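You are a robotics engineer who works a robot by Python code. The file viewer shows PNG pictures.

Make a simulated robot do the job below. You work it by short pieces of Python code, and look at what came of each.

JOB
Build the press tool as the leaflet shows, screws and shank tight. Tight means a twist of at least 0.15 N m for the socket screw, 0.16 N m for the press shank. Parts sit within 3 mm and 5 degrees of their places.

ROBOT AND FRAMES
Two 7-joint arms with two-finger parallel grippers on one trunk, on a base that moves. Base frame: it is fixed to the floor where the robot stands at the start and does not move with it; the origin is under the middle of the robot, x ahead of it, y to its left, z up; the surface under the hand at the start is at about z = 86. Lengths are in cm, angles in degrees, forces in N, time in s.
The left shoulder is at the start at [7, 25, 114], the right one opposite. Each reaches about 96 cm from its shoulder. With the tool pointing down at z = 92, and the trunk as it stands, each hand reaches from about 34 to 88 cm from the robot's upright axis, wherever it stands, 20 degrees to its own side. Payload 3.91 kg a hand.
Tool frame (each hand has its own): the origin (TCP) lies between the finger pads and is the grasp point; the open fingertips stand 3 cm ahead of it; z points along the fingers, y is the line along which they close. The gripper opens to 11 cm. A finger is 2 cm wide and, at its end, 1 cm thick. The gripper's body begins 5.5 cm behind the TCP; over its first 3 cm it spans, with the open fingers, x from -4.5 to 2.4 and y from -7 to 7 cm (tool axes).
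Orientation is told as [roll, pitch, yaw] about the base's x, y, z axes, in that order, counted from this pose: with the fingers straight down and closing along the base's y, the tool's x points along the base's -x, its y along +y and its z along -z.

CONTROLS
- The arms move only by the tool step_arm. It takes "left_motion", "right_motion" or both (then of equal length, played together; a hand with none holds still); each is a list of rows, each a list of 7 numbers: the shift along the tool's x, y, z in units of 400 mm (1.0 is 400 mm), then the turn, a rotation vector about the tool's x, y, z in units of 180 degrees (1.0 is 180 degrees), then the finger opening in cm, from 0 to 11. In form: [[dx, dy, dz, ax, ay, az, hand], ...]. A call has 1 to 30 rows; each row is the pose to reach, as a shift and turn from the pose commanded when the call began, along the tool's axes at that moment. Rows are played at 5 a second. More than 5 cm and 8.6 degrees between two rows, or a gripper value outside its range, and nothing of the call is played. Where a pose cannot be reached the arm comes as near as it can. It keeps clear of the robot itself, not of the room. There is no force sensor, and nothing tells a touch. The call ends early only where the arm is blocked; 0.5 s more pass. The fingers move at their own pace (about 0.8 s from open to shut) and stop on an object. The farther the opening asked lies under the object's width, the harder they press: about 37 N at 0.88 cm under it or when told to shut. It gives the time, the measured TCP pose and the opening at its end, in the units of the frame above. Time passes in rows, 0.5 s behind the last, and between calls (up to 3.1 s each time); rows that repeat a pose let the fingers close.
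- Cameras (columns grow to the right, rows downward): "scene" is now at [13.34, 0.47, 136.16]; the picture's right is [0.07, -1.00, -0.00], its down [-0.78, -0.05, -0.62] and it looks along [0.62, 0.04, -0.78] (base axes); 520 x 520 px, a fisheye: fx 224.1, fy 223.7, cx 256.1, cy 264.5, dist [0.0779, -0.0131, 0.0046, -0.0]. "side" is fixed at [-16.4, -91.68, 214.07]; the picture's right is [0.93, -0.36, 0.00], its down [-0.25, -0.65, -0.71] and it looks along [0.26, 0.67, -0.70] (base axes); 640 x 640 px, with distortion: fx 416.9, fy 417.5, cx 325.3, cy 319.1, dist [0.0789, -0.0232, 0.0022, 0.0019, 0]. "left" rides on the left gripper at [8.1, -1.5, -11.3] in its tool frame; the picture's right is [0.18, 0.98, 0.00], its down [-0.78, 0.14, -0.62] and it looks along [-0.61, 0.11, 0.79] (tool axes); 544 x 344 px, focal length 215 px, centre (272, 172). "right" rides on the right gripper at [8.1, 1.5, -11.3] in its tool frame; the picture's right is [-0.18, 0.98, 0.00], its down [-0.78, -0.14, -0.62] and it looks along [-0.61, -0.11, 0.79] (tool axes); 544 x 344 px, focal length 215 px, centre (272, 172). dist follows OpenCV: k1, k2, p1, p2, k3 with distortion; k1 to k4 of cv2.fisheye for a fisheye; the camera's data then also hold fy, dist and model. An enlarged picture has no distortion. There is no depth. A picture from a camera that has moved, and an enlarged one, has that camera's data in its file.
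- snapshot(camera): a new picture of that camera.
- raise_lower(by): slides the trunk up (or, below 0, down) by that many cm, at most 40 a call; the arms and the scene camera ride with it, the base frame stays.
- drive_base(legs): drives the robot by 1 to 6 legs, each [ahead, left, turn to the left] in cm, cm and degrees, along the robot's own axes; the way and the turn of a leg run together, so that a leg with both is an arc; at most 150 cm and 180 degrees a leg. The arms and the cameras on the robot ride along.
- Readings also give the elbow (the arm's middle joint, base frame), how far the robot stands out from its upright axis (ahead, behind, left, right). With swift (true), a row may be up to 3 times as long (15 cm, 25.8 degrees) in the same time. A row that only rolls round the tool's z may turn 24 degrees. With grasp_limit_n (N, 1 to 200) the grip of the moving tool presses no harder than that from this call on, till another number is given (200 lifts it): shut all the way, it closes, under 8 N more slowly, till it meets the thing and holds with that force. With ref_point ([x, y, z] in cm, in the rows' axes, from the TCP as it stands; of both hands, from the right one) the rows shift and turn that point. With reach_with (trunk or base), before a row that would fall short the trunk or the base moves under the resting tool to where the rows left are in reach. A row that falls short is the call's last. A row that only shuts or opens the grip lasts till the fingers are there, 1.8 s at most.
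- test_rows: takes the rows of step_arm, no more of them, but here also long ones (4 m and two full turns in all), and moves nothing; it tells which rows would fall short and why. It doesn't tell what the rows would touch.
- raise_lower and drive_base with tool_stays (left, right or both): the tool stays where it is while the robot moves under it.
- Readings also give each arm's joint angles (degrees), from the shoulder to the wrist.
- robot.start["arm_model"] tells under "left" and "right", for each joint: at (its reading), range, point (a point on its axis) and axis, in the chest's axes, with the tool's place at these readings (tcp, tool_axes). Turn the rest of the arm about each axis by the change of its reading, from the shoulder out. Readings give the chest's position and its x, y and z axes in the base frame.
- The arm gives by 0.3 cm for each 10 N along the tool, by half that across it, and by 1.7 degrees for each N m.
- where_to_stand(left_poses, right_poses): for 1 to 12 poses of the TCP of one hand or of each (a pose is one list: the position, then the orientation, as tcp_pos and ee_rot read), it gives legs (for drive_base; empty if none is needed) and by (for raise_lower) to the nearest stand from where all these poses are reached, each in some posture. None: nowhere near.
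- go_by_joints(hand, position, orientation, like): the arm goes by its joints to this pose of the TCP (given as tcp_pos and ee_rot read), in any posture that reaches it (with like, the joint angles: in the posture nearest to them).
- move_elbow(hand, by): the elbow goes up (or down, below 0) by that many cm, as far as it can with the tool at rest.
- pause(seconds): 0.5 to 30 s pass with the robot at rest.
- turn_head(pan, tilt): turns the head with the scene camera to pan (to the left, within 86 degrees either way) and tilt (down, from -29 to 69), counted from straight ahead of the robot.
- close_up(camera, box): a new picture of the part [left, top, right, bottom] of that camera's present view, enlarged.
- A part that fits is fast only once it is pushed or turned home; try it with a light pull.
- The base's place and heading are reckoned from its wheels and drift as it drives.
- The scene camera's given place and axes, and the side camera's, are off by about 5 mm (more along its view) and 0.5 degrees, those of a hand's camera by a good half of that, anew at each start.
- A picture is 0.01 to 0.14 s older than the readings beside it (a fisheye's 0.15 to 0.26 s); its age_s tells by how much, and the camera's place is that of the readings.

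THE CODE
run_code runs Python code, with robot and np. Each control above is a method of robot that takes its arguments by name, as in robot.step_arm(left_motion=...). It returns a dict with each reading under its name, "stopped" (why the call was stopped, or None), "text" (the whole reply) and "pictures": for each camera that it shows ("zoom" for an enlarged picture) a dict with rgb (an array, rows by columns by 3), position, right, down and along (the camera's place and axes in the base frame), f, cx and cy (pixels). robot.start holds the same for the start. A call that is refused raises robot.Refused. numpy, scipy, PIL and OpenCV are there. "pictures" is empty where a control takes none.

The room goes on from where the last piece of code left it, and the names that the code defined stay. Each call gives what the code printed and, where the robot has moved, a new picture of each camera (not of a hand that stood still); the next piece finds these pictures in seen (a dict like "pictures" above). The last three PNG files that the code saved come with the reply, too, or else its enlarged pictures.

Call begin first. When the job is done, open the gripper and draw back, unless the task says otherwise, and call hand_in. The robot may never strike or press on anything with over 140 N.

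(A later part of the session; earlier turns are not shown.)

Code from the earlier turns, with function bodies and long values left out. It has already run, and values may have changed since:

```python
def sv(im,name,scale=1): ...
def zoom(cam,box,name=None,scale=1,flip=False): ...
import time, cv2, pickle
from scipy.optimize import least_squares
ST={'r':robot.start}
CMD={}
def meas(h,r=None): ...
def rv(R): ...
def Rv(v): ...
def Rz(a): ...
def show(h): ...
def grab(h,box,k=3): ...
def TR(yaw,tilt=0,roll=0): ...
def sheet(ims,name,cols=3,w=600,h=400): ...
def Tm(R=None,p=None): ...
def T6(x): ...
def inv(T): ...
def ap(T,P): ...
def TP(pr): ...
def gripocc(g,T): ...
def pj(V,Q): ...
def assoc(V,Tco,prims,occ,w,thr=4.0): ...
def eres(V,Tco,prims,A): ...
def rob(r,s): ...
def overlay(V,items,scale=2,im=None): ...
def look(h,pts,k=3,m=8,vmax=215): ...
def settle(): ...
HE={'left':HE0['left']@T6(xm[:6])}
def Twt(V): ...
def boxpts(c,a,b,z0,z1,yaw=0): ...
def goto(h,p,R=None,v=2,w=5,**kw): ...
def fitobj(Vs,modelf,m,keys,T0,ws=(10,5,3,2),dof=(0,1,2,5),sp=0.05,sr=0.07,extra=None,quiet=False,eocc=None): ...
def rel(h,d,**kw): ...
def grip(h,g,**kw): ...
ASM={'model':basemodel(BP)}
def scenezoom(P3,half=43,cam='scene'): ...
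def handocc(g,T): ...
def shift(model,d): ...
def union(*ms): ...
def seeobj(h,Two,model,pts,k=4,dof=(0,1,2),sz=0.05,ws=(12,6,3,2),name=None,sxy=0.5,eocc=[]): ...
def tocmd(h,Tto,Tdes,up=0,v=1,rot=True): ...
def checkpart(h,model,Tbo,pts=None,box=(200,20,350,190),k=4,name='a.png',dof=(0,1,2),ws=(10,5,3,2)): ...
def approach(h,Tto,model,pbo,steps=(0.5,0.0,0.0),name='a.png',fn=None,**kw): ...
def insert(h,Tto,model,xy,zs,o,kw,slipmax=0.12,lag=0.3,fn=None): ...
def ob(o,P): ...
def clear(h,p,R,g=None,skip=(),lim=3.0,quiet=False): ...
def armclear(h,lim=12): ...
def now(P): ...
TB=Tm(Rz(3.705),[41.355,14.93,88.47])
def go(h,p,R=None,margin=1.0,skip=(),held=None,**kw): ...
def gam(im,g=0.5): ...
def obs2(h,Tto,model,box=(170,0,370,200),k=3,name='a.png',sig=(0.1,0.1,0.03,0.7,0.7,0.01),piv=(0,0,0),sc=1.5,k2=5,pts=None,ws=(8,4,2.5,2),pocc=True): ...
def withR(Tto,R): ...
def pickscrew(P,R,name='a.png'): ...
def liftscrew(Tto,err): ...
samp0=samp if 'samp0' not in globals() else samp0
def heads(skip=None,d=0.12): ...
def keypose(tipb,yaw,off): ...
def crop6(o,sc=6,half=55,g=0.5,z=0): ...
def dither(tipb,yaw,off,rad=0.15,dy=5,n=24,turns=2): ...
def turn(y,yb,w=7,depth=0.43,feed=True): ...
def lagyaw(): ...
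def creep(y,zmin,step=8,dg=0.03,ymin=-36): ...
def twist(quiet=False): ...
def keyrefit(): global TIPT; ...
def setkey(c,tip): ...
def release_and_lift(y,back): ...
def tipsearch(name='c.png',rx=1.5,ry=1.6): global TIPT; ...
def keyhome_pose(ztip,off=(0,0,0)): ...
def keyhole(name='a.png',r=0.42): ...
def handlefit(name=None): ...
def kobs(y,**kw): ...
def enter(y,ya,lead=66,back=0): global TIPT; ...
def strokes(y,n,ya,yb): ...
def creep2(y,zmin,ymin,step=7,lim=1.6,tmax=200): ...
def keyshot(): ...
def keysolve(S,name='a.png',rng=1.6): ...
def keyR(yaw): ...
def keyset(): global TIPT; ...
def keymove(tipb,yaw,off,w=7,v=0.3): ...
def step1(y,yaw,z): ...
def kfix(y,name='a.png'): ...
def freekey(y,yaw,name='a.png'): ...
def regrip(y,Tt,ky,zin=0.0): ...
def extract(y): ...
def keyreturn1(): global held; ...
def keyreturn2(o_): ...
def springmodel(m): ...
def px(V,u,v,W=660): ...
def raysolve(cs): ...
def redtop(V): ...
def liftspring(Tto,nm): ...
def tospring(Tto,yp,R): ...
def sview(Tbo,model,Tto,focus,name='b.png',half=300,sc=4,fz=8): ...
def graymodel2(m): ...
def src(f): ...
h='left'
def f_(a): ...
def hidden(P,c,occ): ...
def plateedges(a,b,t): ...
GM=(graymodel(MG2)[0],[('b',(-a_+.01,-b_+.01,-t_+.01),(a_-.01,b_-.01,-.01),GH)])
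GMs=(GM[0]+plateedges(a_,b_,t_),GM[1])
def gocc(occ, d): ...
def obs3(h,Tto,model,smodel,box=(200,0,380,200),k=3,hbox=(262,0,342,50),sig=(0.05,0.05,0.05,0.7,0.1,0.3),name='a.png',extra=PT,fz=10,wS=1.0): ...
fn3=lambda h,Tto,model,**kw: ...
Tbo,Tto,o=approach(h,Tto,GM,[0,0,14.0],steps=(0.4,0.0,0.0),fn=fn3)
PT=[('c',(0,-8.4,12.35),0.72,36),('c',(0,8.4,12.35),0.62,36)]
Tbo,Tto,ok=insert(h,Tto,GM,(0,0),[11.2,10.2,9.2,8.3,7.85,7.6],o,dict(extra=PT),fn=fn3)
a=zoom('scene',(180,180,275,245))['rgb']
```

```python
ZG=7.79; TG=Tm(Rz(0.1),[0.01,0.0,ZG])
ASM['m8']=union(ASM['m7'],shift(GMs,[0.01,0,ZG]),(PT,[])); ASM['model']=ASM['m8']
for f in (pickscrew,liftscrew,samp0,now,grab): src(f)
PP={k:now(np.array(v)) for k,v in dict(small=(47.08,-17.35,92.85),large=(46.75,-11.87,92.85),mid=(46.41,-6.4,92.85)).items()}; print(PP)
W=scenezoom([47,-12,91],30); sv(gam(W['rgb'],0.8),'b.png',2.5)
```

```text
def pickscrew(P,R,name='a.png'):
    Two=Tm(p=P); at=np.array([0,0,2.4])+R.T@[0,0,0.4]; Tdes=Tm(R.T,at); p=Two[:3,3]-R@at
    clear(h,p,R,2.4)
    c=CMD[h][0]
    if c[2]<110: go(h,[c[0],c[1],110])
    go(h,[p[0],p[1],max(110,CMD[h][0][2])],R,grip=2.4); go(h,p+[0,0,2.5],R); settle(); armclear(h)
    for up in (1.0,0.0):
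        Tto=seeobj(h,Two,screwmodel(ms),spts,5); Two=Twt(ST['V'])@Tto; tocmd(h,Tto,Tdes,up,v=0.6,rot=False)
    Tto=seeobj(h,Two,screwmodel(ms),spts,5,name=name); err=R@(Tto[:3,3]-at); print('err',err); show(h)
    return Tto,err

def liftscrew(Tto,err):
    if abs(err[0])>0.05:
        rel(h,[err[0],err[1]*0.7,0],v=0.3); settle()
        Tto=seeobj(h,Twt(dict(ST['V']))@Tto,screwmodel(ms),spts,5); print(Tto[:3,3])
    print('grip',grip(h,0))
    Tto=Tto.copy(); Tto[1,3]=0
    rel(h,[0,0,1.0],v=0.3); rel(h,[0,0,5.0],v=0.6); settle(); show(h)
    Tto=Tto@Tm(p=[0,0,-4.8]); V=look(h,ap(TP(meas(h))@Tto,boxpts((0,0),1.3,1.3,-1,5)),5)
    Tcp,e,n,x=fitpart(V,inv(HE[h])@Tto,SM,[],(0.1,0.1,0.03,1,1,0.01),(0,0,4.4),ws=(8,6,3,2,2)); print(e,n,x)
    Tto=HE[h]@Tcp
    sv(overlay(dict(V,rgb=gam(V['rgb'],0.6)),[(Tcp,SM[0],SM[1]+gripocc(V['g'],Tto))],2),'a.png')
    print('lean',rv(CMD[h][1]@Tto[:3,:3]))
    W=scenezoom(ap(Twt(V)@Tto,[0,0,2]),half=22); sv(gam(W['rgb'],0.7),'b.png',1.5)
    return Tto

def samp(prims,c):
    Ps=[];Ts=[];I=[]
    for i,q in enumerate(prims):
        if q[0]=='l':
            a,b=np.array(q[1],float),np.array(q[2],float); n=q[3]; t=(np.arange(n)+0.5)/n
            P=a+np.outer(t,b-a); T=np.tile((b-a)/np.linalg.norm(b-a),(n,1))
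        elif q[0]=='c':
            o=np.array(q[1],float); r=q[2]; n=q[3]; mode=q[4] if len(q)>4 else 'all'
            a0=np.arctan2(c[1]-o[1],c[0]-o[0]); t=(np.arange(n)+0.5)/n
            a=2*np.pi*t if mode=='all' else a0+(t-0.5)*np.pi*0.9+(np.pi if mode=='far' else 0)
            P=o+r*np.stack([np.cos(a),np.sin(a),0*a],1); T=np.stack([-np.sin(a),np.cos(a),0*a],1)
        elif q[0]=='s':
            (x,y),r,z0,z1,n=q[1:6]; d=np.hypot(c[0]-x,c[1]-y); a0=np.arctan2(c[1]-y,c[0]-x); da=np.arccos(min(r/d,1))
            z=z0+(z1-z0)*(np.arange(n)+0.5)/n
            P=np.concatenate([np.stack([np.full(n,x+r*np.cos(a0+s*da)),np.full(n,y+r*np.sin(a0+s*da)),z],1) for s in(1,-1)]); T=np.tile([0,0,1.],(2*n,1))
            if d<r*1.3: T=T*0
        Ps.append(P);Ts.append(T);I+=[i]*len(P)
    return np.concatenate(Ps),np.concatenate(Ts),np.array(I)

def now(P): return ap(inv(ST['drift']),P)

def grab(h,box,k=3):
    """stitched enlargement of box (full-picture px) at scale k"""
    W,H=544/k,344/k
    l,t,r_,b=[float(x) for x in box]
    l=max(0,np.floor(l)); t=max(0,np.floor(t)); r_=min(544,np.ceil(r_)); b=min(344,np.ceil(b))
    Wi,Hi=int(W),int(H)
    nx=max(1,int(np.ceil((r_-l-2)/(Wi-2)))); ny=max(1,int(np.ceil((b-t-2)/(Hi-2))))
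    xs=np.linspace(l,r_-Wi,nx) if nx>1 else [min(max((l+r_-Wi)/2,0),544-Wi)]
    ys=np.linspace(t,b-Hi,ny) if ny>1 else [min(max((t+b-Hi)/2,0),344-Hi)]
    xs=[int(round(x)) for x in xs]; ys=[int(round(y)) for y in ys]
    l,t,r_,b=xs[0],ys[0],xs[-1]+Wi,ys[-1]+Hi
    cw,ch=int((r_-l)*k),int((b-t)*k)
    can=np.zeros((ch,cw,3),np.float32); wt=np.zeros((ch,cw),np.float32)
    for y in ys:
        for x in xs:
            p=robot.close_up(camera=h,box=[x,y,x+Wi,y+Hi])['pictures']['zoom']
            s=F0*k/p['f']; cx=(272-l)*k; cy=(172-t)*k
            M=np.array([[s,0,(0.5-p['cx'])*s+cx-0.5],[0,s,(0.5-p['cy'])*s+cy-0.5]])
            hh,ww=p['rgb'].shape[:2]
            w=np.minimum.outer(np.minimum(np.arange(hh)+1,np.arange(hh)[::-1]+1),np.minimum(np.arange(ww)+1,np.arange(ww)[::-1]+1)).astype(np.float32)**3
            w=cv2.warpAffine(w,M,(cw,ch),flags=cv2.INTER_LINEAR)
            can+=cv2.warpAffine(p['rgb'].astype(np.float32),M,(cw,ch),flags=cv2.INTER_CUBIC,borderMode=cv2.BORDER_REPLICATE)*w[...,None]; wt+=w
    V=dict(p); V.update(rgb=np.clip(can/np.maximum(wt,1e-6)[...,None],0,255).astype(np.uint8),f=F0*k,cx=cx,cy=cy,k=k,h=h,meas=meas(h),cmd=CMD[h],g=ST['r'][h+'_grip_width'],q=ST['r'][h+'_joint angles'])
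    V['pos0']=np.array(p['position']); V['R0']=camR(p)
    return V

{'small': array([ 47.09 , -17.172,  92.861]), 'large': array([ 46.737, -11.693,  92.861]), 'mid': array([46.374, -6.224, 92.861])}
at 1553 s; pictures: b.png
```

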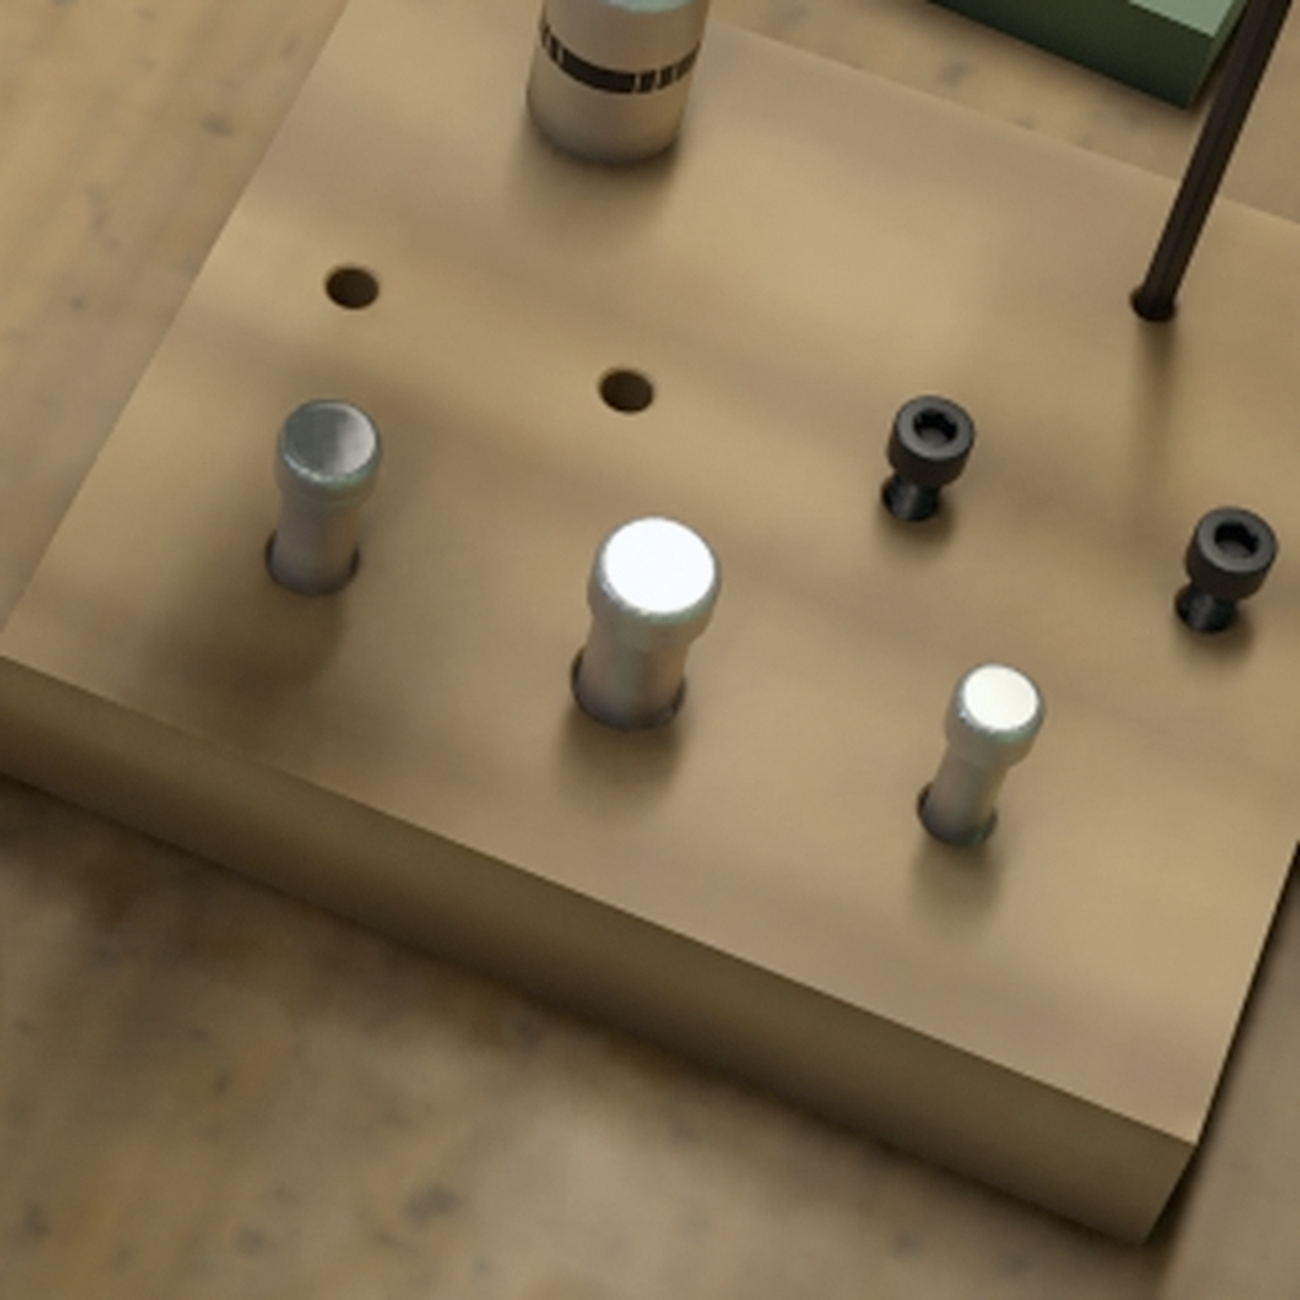

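```python
Vp=[]
ppts=np.concatenate([boxpts(P[:2],1.3,1.3,89.3,93.2) for P in PP.values()])
for p,R in [([45,-8,103],TR(93.7,0)),([43,-14,100],TR(93.7,0)),([45,-9,102],TR(15,-20))]:
    c=CMD[h][0]
    if len(Vp)==2: go(h,[42,-10,108],TR(93.7)); go(h,[42,-10,108],R)
    go(h,p,R); settle(); Vp.append(look(h,ppts,4))
sheet([gam(v['rgb'],0.8) for v in Vp],'a.png',3,650,800)
```

```text
at 1564 s; pictures: scene, left, side, a.png
```

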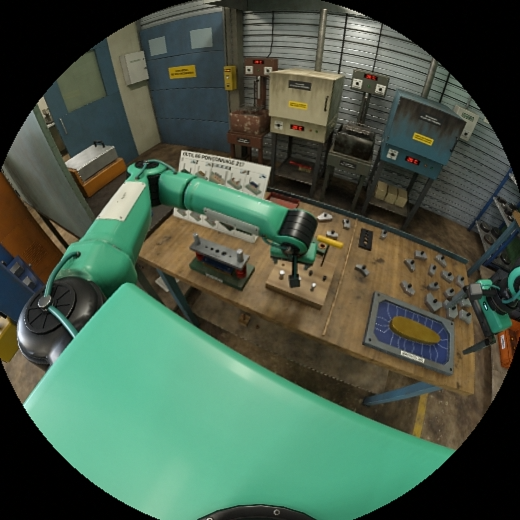

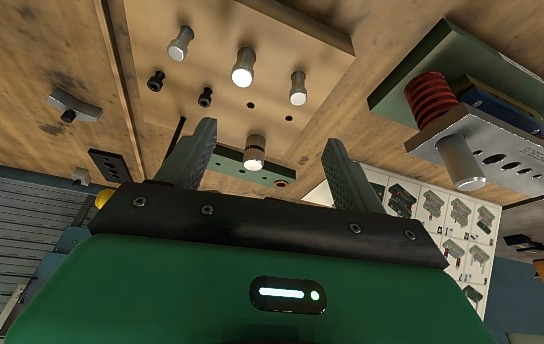

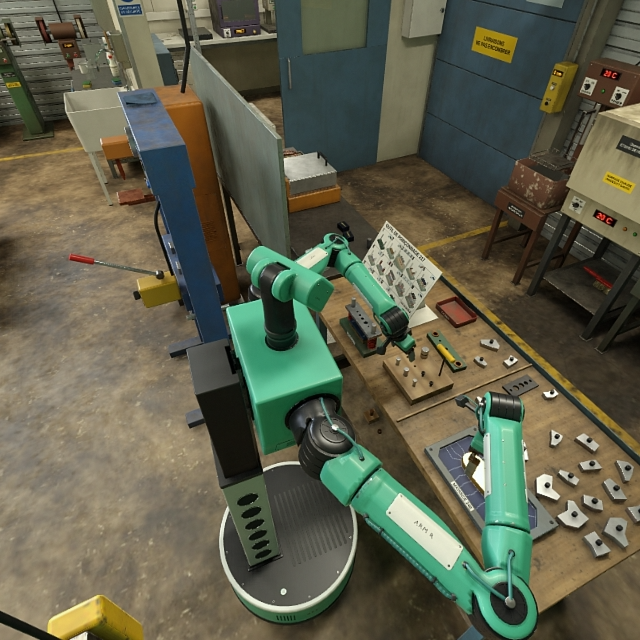

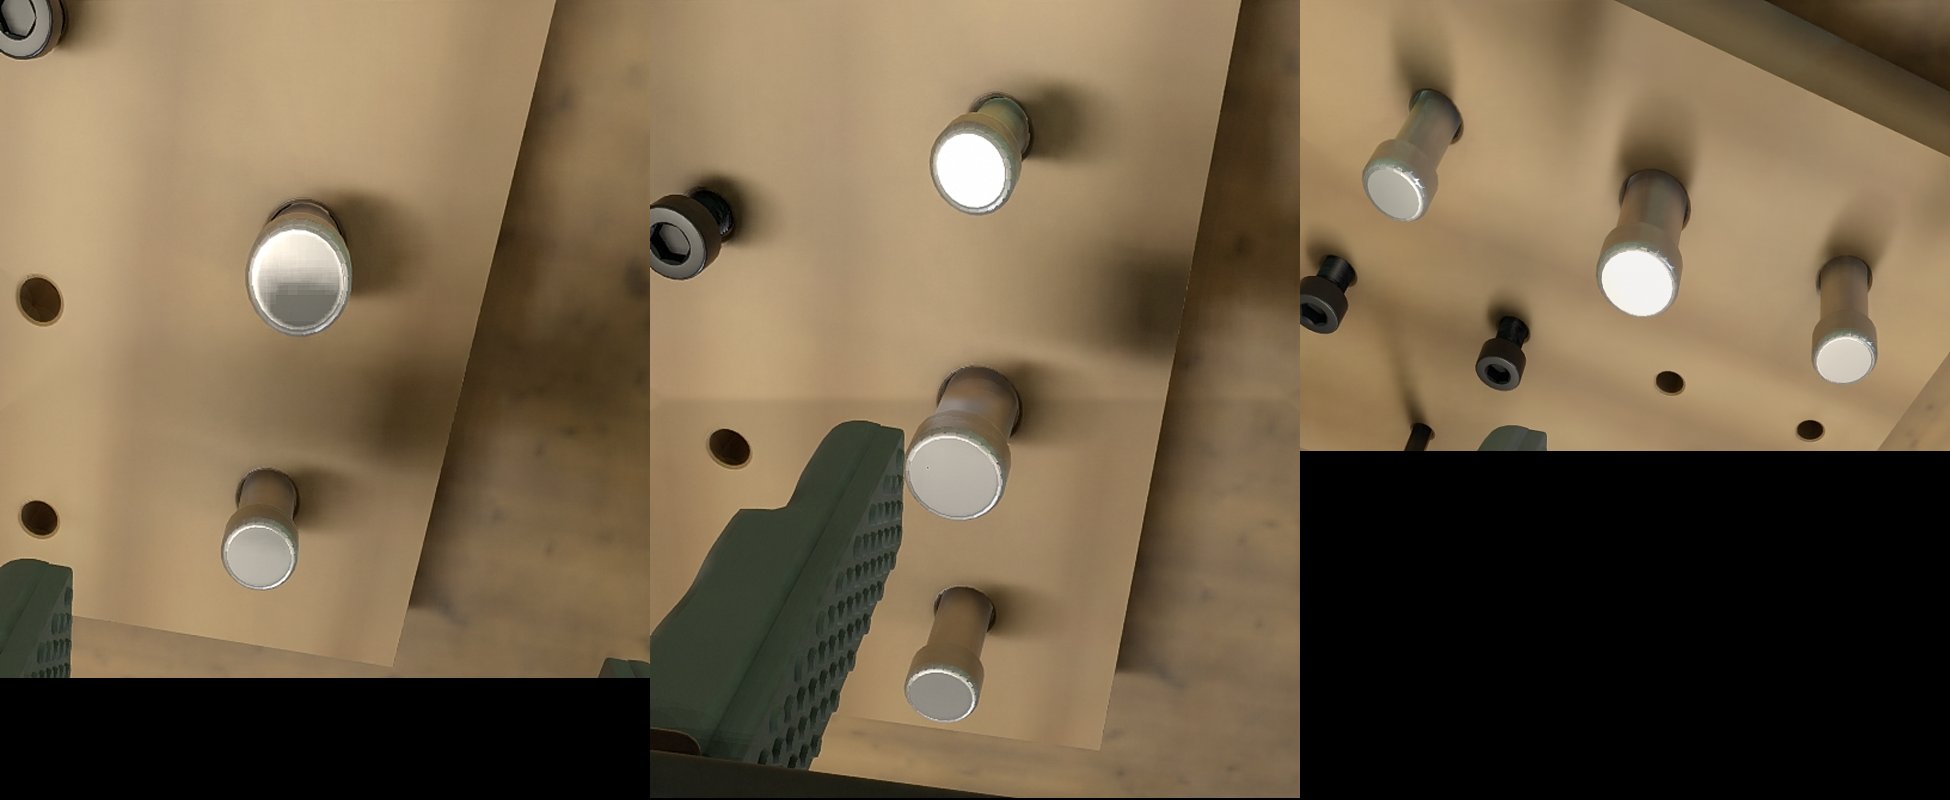

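```python
def punchmodel(m):
    L=m.get('L',3.3)
    pr=[('c',(0,0,0),m['rh']-m['ch'],28),('c',(0,0,-m['ch']*0.8),m['rh']-0.01,14,'far'),('s',(0,0),m['rh'],-m['hh'],-m['ch'],5),('s',(0,0),m['rb'],-L,-m['hh']-0.1,12)]
    return pr,[('y',(0,0),m['rh']-0.03,-m['hh'],-m['ch']),('y',(0,0),m['rb']-0.03,-L,-0.02)]
MP={};TPn={}; ims=[]
for k,rh,rb in (('large',0.95,0.75),('mid',0.8,0.6),('small',0.7,0.47)):
    Vs=[dict(v) for v in (Vp if k!='small' else Vp[1:])]
    m=dict(rh=rh,ch=0.15,hh=0.8,rb=rb,L=3.2)
    m,T=fitobj(Vs,punchmodel,m,[],Tm(p=PP[k]),ws=(14,8),dof=(0,1,2),quiet=True)
    m,T=fitobj(Vs,punchmodel,m,['rh','ch','rb'],T,ws=(7,4,3,2),dof=(0,1,2,3,4))
    MP[k]=m; TPn[k]=T
    for v in Vs:
        pm=punchmodel(m); im=overlay(dict(v,rgb=gam(v['rgb'],0.9)),[(v['Tco'],pm[0],pm[1])],2); c=(pj(v,ap(v['Tco'],np.array([[0,0,-1.2]])))[0]*2).astype(int)
        ims.append(cv2.getRectSubPix(im,(400,400),(float(c[0]),float(c[1]))))
sheet(ims,'a.png',4,400,400)
```

```text
med 0.31 n [51, 61, 64] pose [ 46.639 -11.837  93.307  -0.616  -0.901   0.   ] {'rh': 0.89, 'ch': 0.038, 'rb': 0.783}
med 0.27 n [65, 69, 70] pose [46.313 -6.439 93.276 -0.235 -0.238  0.   ] {'rh': 0.819, 'ch': 0.129, 'rb': 0.636}
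med 0.20 n [56, 70] pose [ 47.025 -17.22   93.252   0.02    0.133   0.   ] {'rh': 0.683, 'ch': 0.146, 'rb': 0.486}
at 1564 s; pictures: a.png
```

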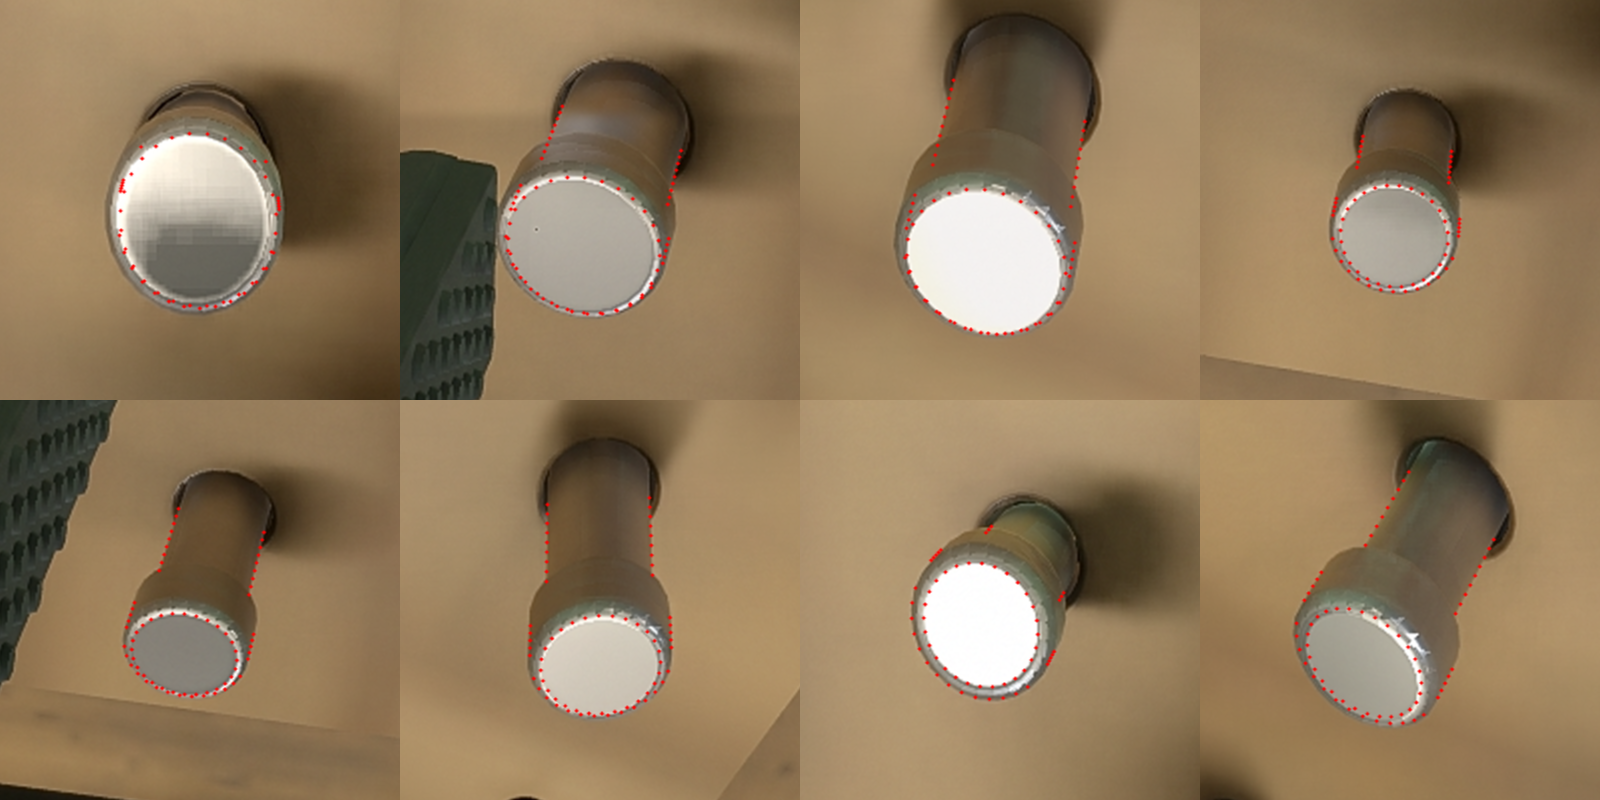

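```python
def punchmodel(m):
    L=m.get('L',3.3)
    pr=[('c',(0,0,0),m['rh']-m['ch'],28),('c',(0,0,-m['ch']),m['rh'],14,'far'),('s',(0,0),m['rh'],-m['hh'],-m['ch'],5),('s',(0,0),m['rb'],-L,-m['hh']-0.1,12),('c',(0,0,-m['hh']),m['rh'],14,'near')]
    return pr,[('y',(0,0),m['rh']-0.03,-m['hh']+.02,-m['ch']),('y',(0,0),m['rb']-0.03,-L,-0.02)]
ims=[]
for k,rh,rb in (('large',1.0,0.8),('mid',0.85,0.65),('small',0.7,0.5)):
    Vs=[dict(v) for v in (Vp if k!='small' else Vp[1:])]
    m=dict(rh=rh,ch=0.16,hh=1.0,rb=rb,L=3.4); T=Tm(p=[*TPn[k][:2,3],93.27])
    m,T=fitobj(Vs,punchmodel,m,[],T,ws=(4,3),dof=(0,1,2),quiet=True)
    m,T=fitobj(Vs,punchmodel,m,['rh','ch','rb','hh'],T,ws=(3,2,2),dof=(0,1,2))
    MP[k]=m; TPn[k]=T
    for v in Vs:
        pm=punchmodel(m); im=overlay(dict(v,rgb=gam(v['rgb'],0.9)),[(v['Tco'],pm[0],pm[1])],2); c=(pj(v,ap(v['Tco'],np.array([[0,0,-1.2]])))[0]*2).astype(int)
        ims.append(cv2.getRectSubPix(im,(400,400),(float(c[0]),float(c[1]))))
sheet(ims,'a.png',4,400,400)
```

```text
med 0.33 n [66, 60, 67] pose [ 46.709 -11.816  93.203   0.      0.      0.   ] {'rh': 0.945, 'ch': 0.097, 'rb': 0.811, 'hh': 1.397}
med 0.22 n [79, 84, 81] pose [46.334 -6.435 93.239  0.     0.     0.   ] {'rh': 0.828, 'ch': 0.122, 'rb': 0.636, 'hh': 0.878}
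med 0.32 n [61, 75] pose [ 47.071 -17.244  93.198   0.      0.      0.   ] {'rh': 0.662, 'ch': 0.104, 'rb': 0.512, 'hh': 0.941}
at 1564 s; pictures: a.png
```

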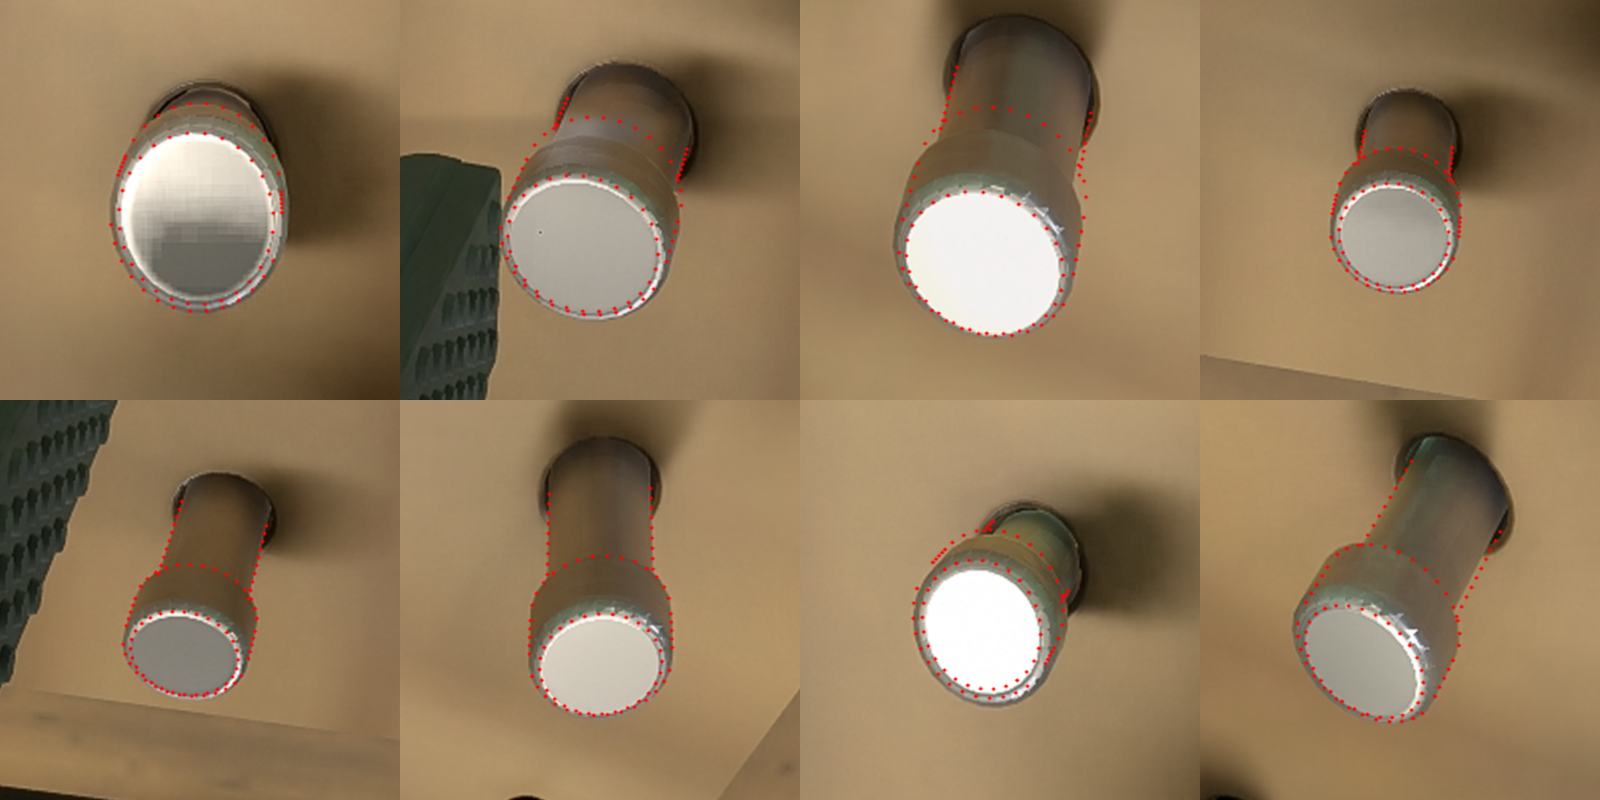

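```python
for k,rh,rb in (('large',.98,0.78),('mid',0.83,0.63),('small',0.68,0.48)):
    MP[k]=dict(rh=rh,ch=0.14,hh=0.88,rb=rb,L=3.4); TPn[k]=Tm(p=[*TPn[k][:2,3],93.25])
pupts=boxpts((0,0),1.6,1.6,-3.8,0.3)
def pickpunch(k,R=TR(93.7),name='a.png'):
    Two=TPn[k]; at=np.array([0,0,2.25]); Tdes=Tm(R.T,at); p=Two[:3,3]-R@at; pm=punchmodel(MP[k]); g=2*MP[k]['rh']+1.2
    clear(h,p,R,g,skip=('punches',))
    c=CMD[h][0]
    if c[2]<108: go(h,[c[0],c[1],108])
    go(h,[p[0],p[1],108],R,grip=g); go(h,p+[0,0,2.5],R,skip=('punches',)); settle(); armclear(h)
    for up in (1.0,0.0):
        Tto=seeobj(h,Two,pm,pupts,5,ws=(10,5,3,2)); Two=Twt(ST['V'])@Tto; tocmd(h,Tto,Tdes,up,v=0.6,rot=False)
    Tto=seeobj(h,Two,pm,pupts,5,name=name,ws=(8,5,3,2)); err=R@(Tto[:3,3]-at); print('err',err); show(h)
    return Tto,err
Tto,err=pickpunch('large')
```

```text
clear [(2.99, 'tip', 'stand')]
arm clear []
see: med 0.53 n 76 shift [0.09  0.004 0.019]
see: med 0.46 n 76 shift [-0.07  -0.198  0.017]
see: med 0.56 n 77 shift [0.055 0.032 0.001]
err [0.015 0.058 0.025]
left t 1573.0 p [ 46.74 -12.04  95.53] rpy [-0.2, -0.3, 93.8] g 3.14 | m-c [ 0.037 -0.065 -0.081] [ 0.31 -0.18  0.1 ] | q [70.1, 34.8, -88.4, 104.9, -108.8, 84.8, -15.2] el [31.98, 22.2, 118.88] chest [-6.23, -24.09, 130.21]
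at 1573 s; pictures: scene, left, side, a.png
```

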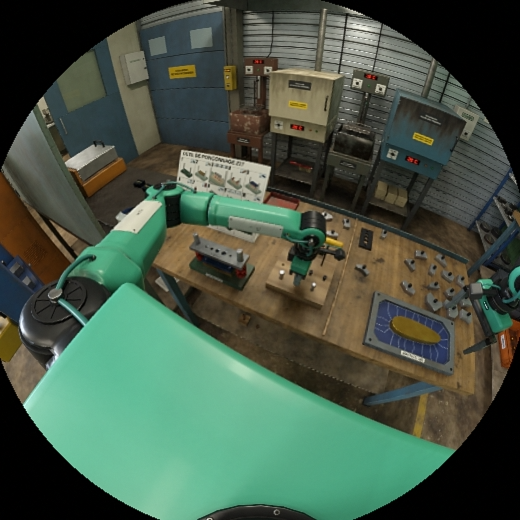

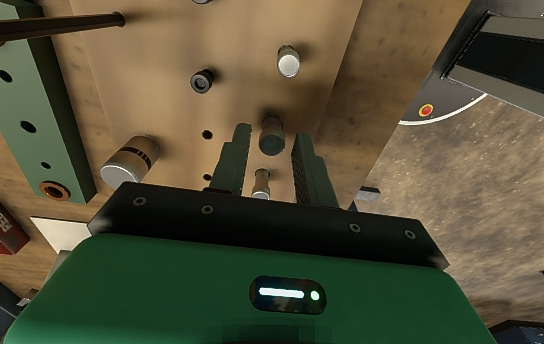

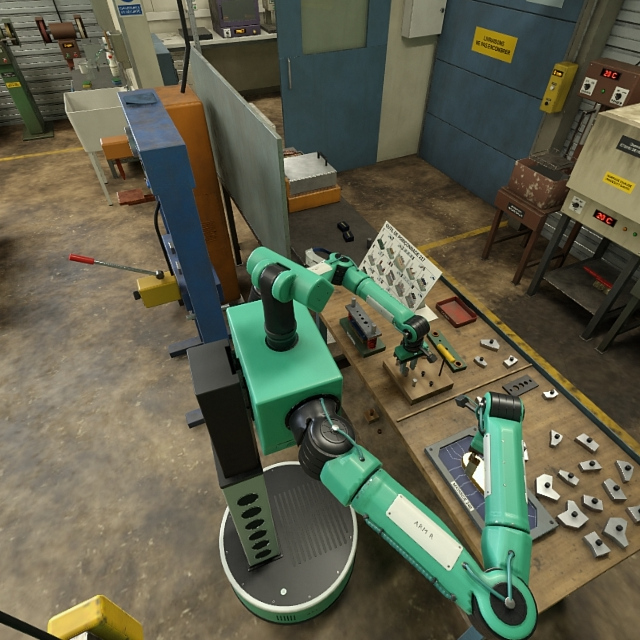

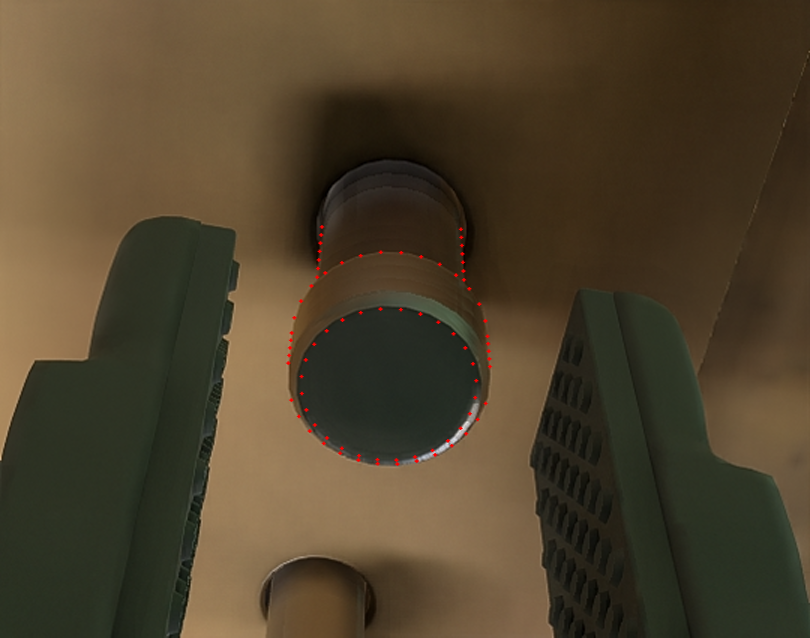

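```python
print('grip',grip(h,0)); Tto=Tto.copy(); Tto[1,3]=0
rel(h,[0,0,1.0],v=0.3); rel(h,[0,0,6.0],v=0.6); settle(); show(h)
V=look(h,ap(TP(meas(h))@Tto,boxpts((0,0),1.6,1.6,-8,0.3)),5); sv(gam(V['rgb'],0.7),'a.png',1.5)
W=scenezoom(ap(Twt(V)@Tto,[0,0,-3]),half=22); sv(gam(W['rgb'],0.8),'b.png',2)
```

```text
grip 1.87
left t 1578.1 p [ 46.68 -11.89 102.43] rpy [-0.2, -0.4, 93.8] g 1.87 | m-c [-0.023  0.085 -0.181] [ 0.41 -0.17  0.1 ] | q [75.2, 35.8, -84.7, 108.3, -102.9, 90.6, -14.0] el [32.88, 22.74, 121.98] chest [-6.22, -24.08, 130.21]
at 1578 s; pictures: scene, left, side, a.png, b.png
```

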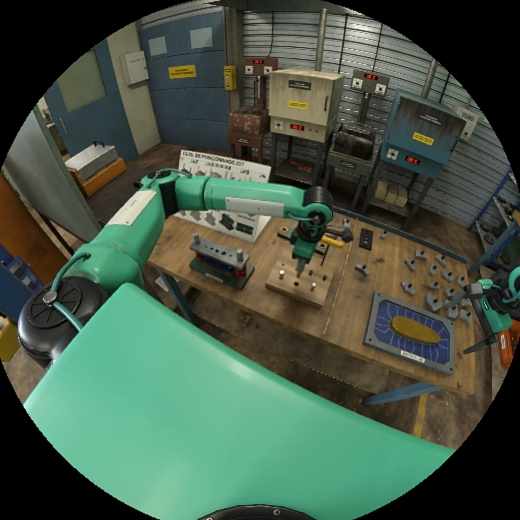

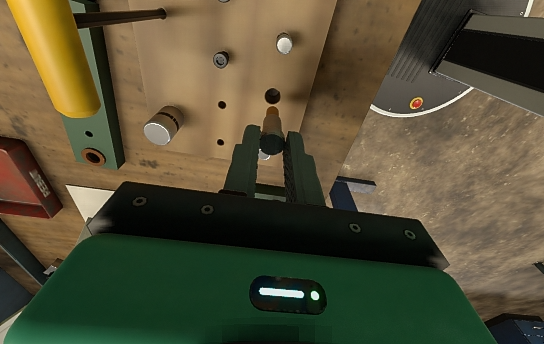

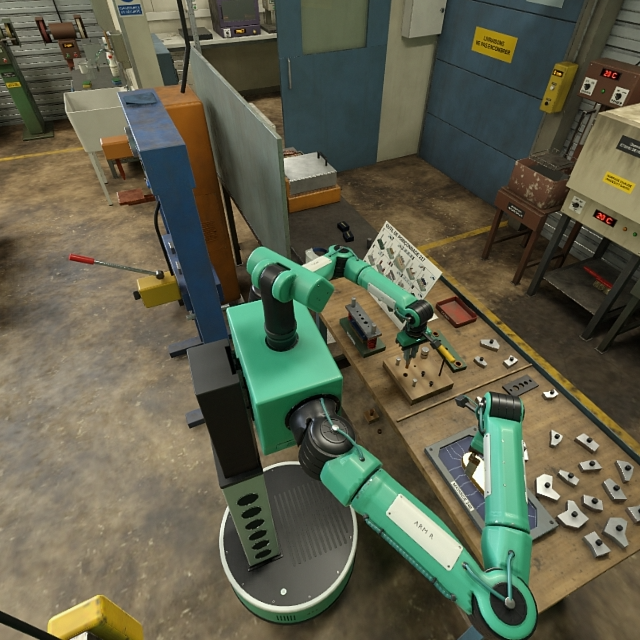

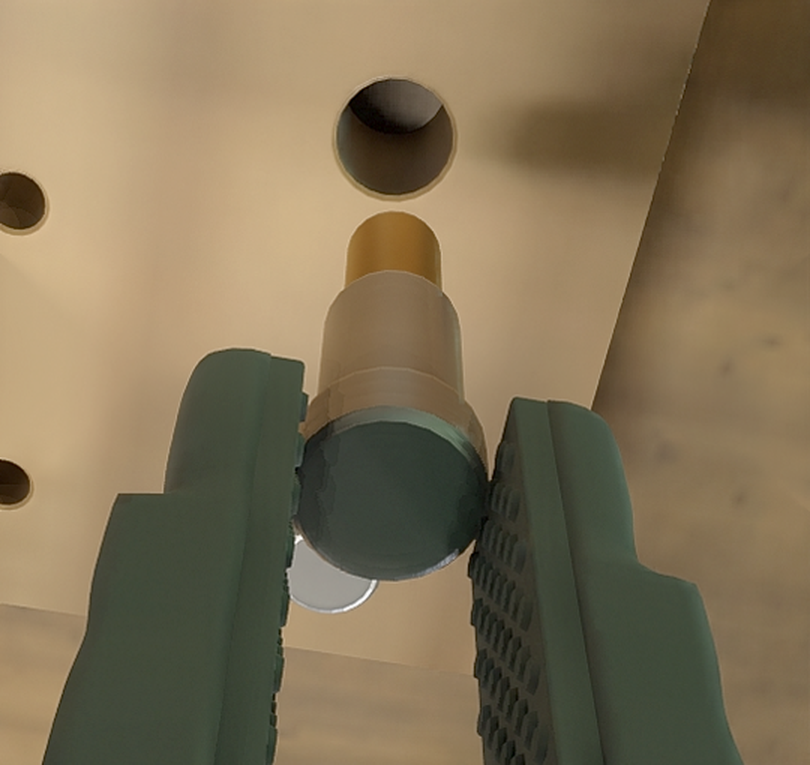

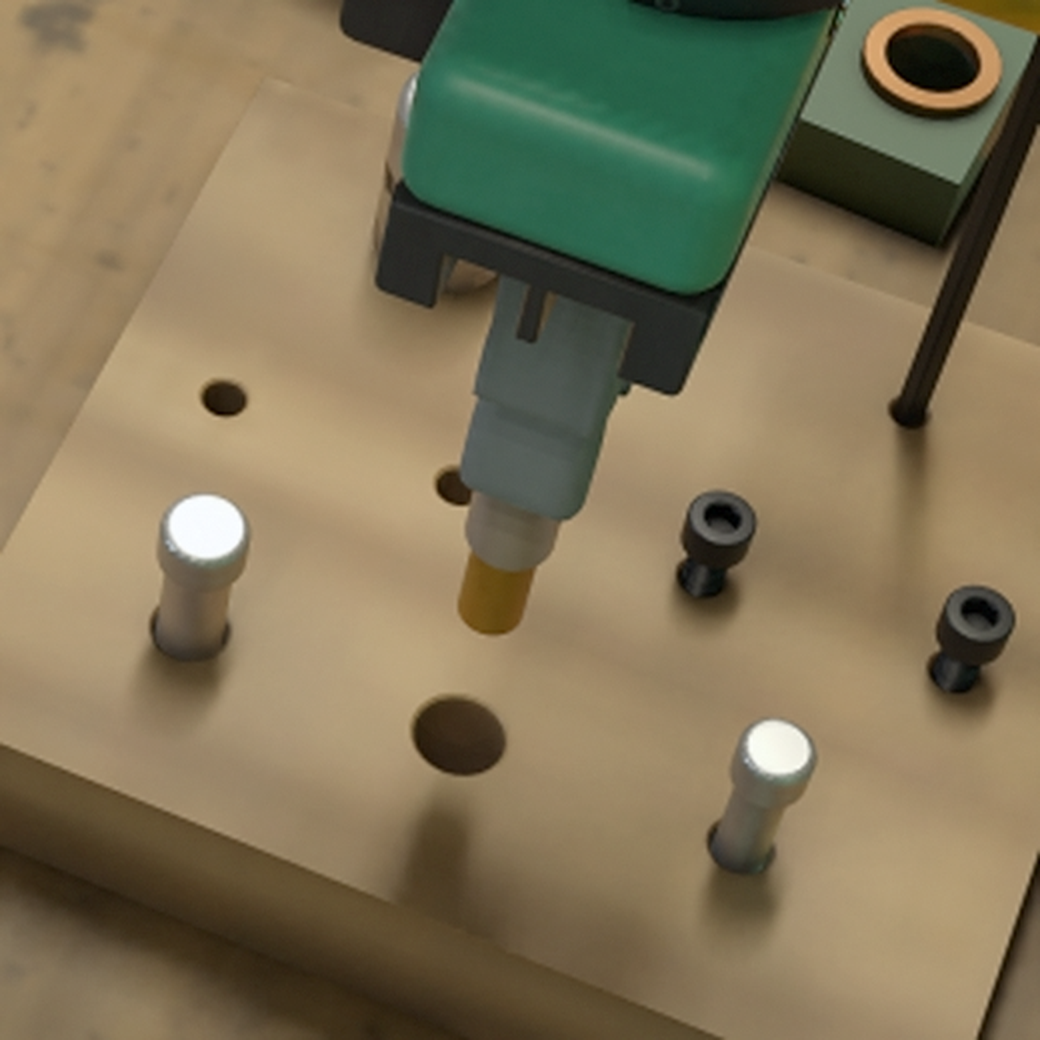

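```python
def punchfull(m):
    pr=[('c',(0,0,0),m['rh']-m['ch'],28),('c',(0,0,-m['ch']),m['rh'],14,'far'),('c',(0,0,-m['hh']),m['rh'],10,'near'),
        ('s',(0,0),m['rb'],-m['Lb']+.1,-m['hh']-0.1,12),('c',(0,0,-m['Lb']),m['rb'],12,'near'),('s',(0,0),m['rt'],-m['L']+.1,-m['Lb']-0.1,10),('c',(0,0,-m['L']),m['rt'],14,'near')]
    return pr,[('y',(0,0),m['rh']-0.03,-m['hh']+.02,-m['ch']),('y',(0,0),m['rb']-0.03,-m['Lb']+.02,-0.02),('y',(0,0),m['rt']-0.03,-m['L']+.02,-0.02)]
def fit2(V,W,Tto,modelf,m,keys,ws=(12,7,4,2.5,2),sig=(.1,.1,.05,2,2,.01),piv=(0,0,-0.4),sw=0.3,name='a.png'):
    """held part from hand view V and head view W (free image shift for W)"""
    H=HE[h]; nk=len(keys); x=np.zeros(nk+9); Pv=Tm(p=piv); Twt_=Twt(V); S=inv(W['Twc'])@TB@ST['scorr']@inv(TB)
    def un(x):
        mm=dict(m); mm.update({k:m[k]+x[i] for i,k in enumerate(keys)}); T=Tto@Pv@T6(x[nk:nk+6])@inv(Pv)
        return mm,T,inv(H)@T,S@Tm(p=x[nk+6:])@Twt_@T
    for w in ws:
        mm,T,Tc,Ts=un(x); pr,oc=modelf(mm)
        A=assoc(V,Tc,pr,oc+gripocc(V['g'],T),w,3); B=assoc(W,Ts,pr,oc+handocc(V['g'],T),w,3)
        def f(x):
            mm,T,Tc,Ts=un(x); pr,_=modelf(mm)
            return np.r_[rob(eres(V,Tc,pr,A),max(w/5,.5))*A['wt'],rob(eres(W,Ts,pr,B),max(w/5,.4))*B['wt'],x[:nk]*1.0,x[nk:nk+6]/np.array(sig),x[nk+6:]/sw]
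        x=least_squares(f,x,x_scale='jac').x
    mm,T,Tc,Ts=un(x); pr,oc=modelf(mm)
    print('hand %.2f/%d head %.2f/%d'%(np.median(abs(eres(V,Tc,pr,A))),len(A['k']),np.median(abs(eres(W,Ts,pr,B))),len(B['k'])),{k:round(float(mm[k]),3) for k in keys},'d',x[nk:nk+6],'hs',x[nk+6:],'lean',rv(CMD[h][1]@T[:3,:3]))
    if name:
        i1=overlay(dict(V,rgb=gam(V['rgb'],0.7)),[(Tc,pr,oc+gripocc(V['g'],T))],1.5); i2=overlay(dict(W,rgb=gam(W['rgb'],0.8)),[(Ts,pr,oc+handocc(V['g'],T))],3)
        c=pj(W,ap(Ts,np.array([[0,0,-2.5]])))[0]*3; sheet([i1,cv2.getRectSubPix(i2,(700,700),(float(c[0]),float(c[1])))],name,2,800,800)
    return mm,T
m=dict(MP['large'],rh=0.96,Lb=3.6,L=6.0,rt=0.6)
m,Tto2=fit2(V,W,Tto,punchfull,m,['Lb','L','rt','rb'],ws=(20,12,7,4,2.5,2))
```

```text
hand 0.16/88 head 0.10/37 {'Lb': 3.757, 'L': 6.024, 'rt': 0.582, 'rb': 0.778} d [ 0.028 -0.041  0.027  0.18   0.148 -0.   ] hs [-0.199  0.228 -0.159] lean [-0.111  0.351 -0.152]
at 1578 s; pictures: a.png
```

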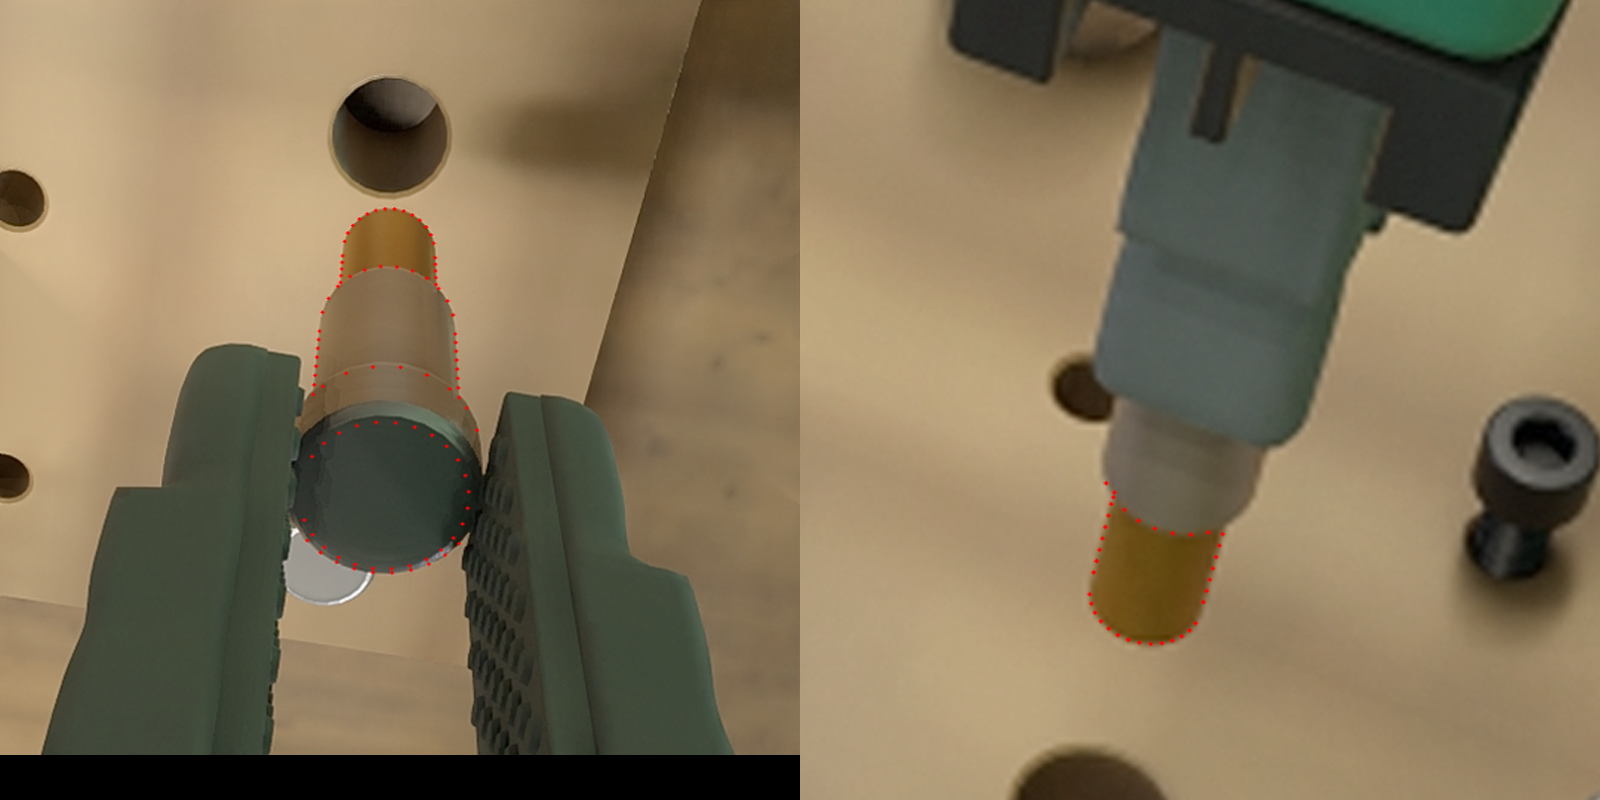

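```python
m.update(ch=0.11,hh=0.92); MP['large']=m; Tto=Tto2; PM=punchfull(m)
pkw=dict(box=(190,0,380,200),k=3,sig=(0.05,0.05,0.03,0.5,0.5,0.01),piv=(0,0,-0.4),pts=boxpts((0,0),1.3,1.3,-6.3,0.3),k2=5)
def overdie(Tto,pbo,heldpts,o=(0.02,0.05,0),zsafe=112,R=None):
    R=CMD[h][1] if R is None else R
    p=ap(TB,pbo)-R@Tto[:3,3]-np.array(o); c=CMD[h][0]; hp=ap(Tto,heldpts)
    go(h,[c[0],c[1],zsafe],held=hp,skip=('punches','stand','shank'),v=1.5); go(h,[p[0],p[1],zsafe],R,held=hp,v=2); go(h,p,held=hp,v=1); settle()
def upright(Tto,yaw):
    """tool orientation at this yaw that stands the held part's z upright"""
    R=TR(yaw); a=R@Tto[:3,2]; k=np.cross(a,[0,0,1.]); return Rv(np.degrees(k))@R
Rp=upright(Tto,93.7)
overdie(Tto,[0.01,-2.3,15.2],boxpts((0,0),.8,.8,-6,0),R=Rp)
Tto=withR(Tto,CMD[h][1])
Tbo,Tto,o=approach(h,Tto,PM,[0.01,-2.3,14.1],steps=(0.3,0,0),fn=obs2,**pkw); print(o,'tip',ap(Tbo,[0,0,-6.02]))
```

```text
part 0.43/91 base 0.38/237 slip [ 0.01  -0.027  0.     0.265  0.085  0.   ] | in base [-0.095 -2.392 15.227  0.453 -0.187  0.151] | vis-cmd [-0.101 -0.028  0.027] m-c [ 0.023 -0.079  0.123]
part 0.35/92 base 0.33/212 slip [-0.007 -0.005  0.007  0.011 -0.085  0.   ] | in base [ 0.092 -2.152 14.32   0.482 -0.289  0.146] | vis-cmd [-0.022  0.129 -0.06 ] m-c [-0.006 -0.078  0.04 ]
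part 0.32/92 base 0.34/224 slip [ 0.006 -0.001  0.004  0.699  0.033 -0.   ] | in base [ 0.1   -2.243 14.321  1.258 -0.223  0.165] | vis-cmd [0.033 0.142 0.187] m-c [0.089 0.042 0.21 ]
part 0.34/87 base 0.27/225 slip [ 0.001 -0.004  0.008  0.222 -0.024 -0.   ] | in base [ 0.089 -2.26  14.311  1.423 -0.329  0.101] | vis-cmd [0.065 0.161 0.281] m-c [0.116 0.051 0.302]
[0.032 0.14  0.159] tip [ 0.124 -2.11   8.293]
at 1589 s; pictures: scene, left, side, a.png
```

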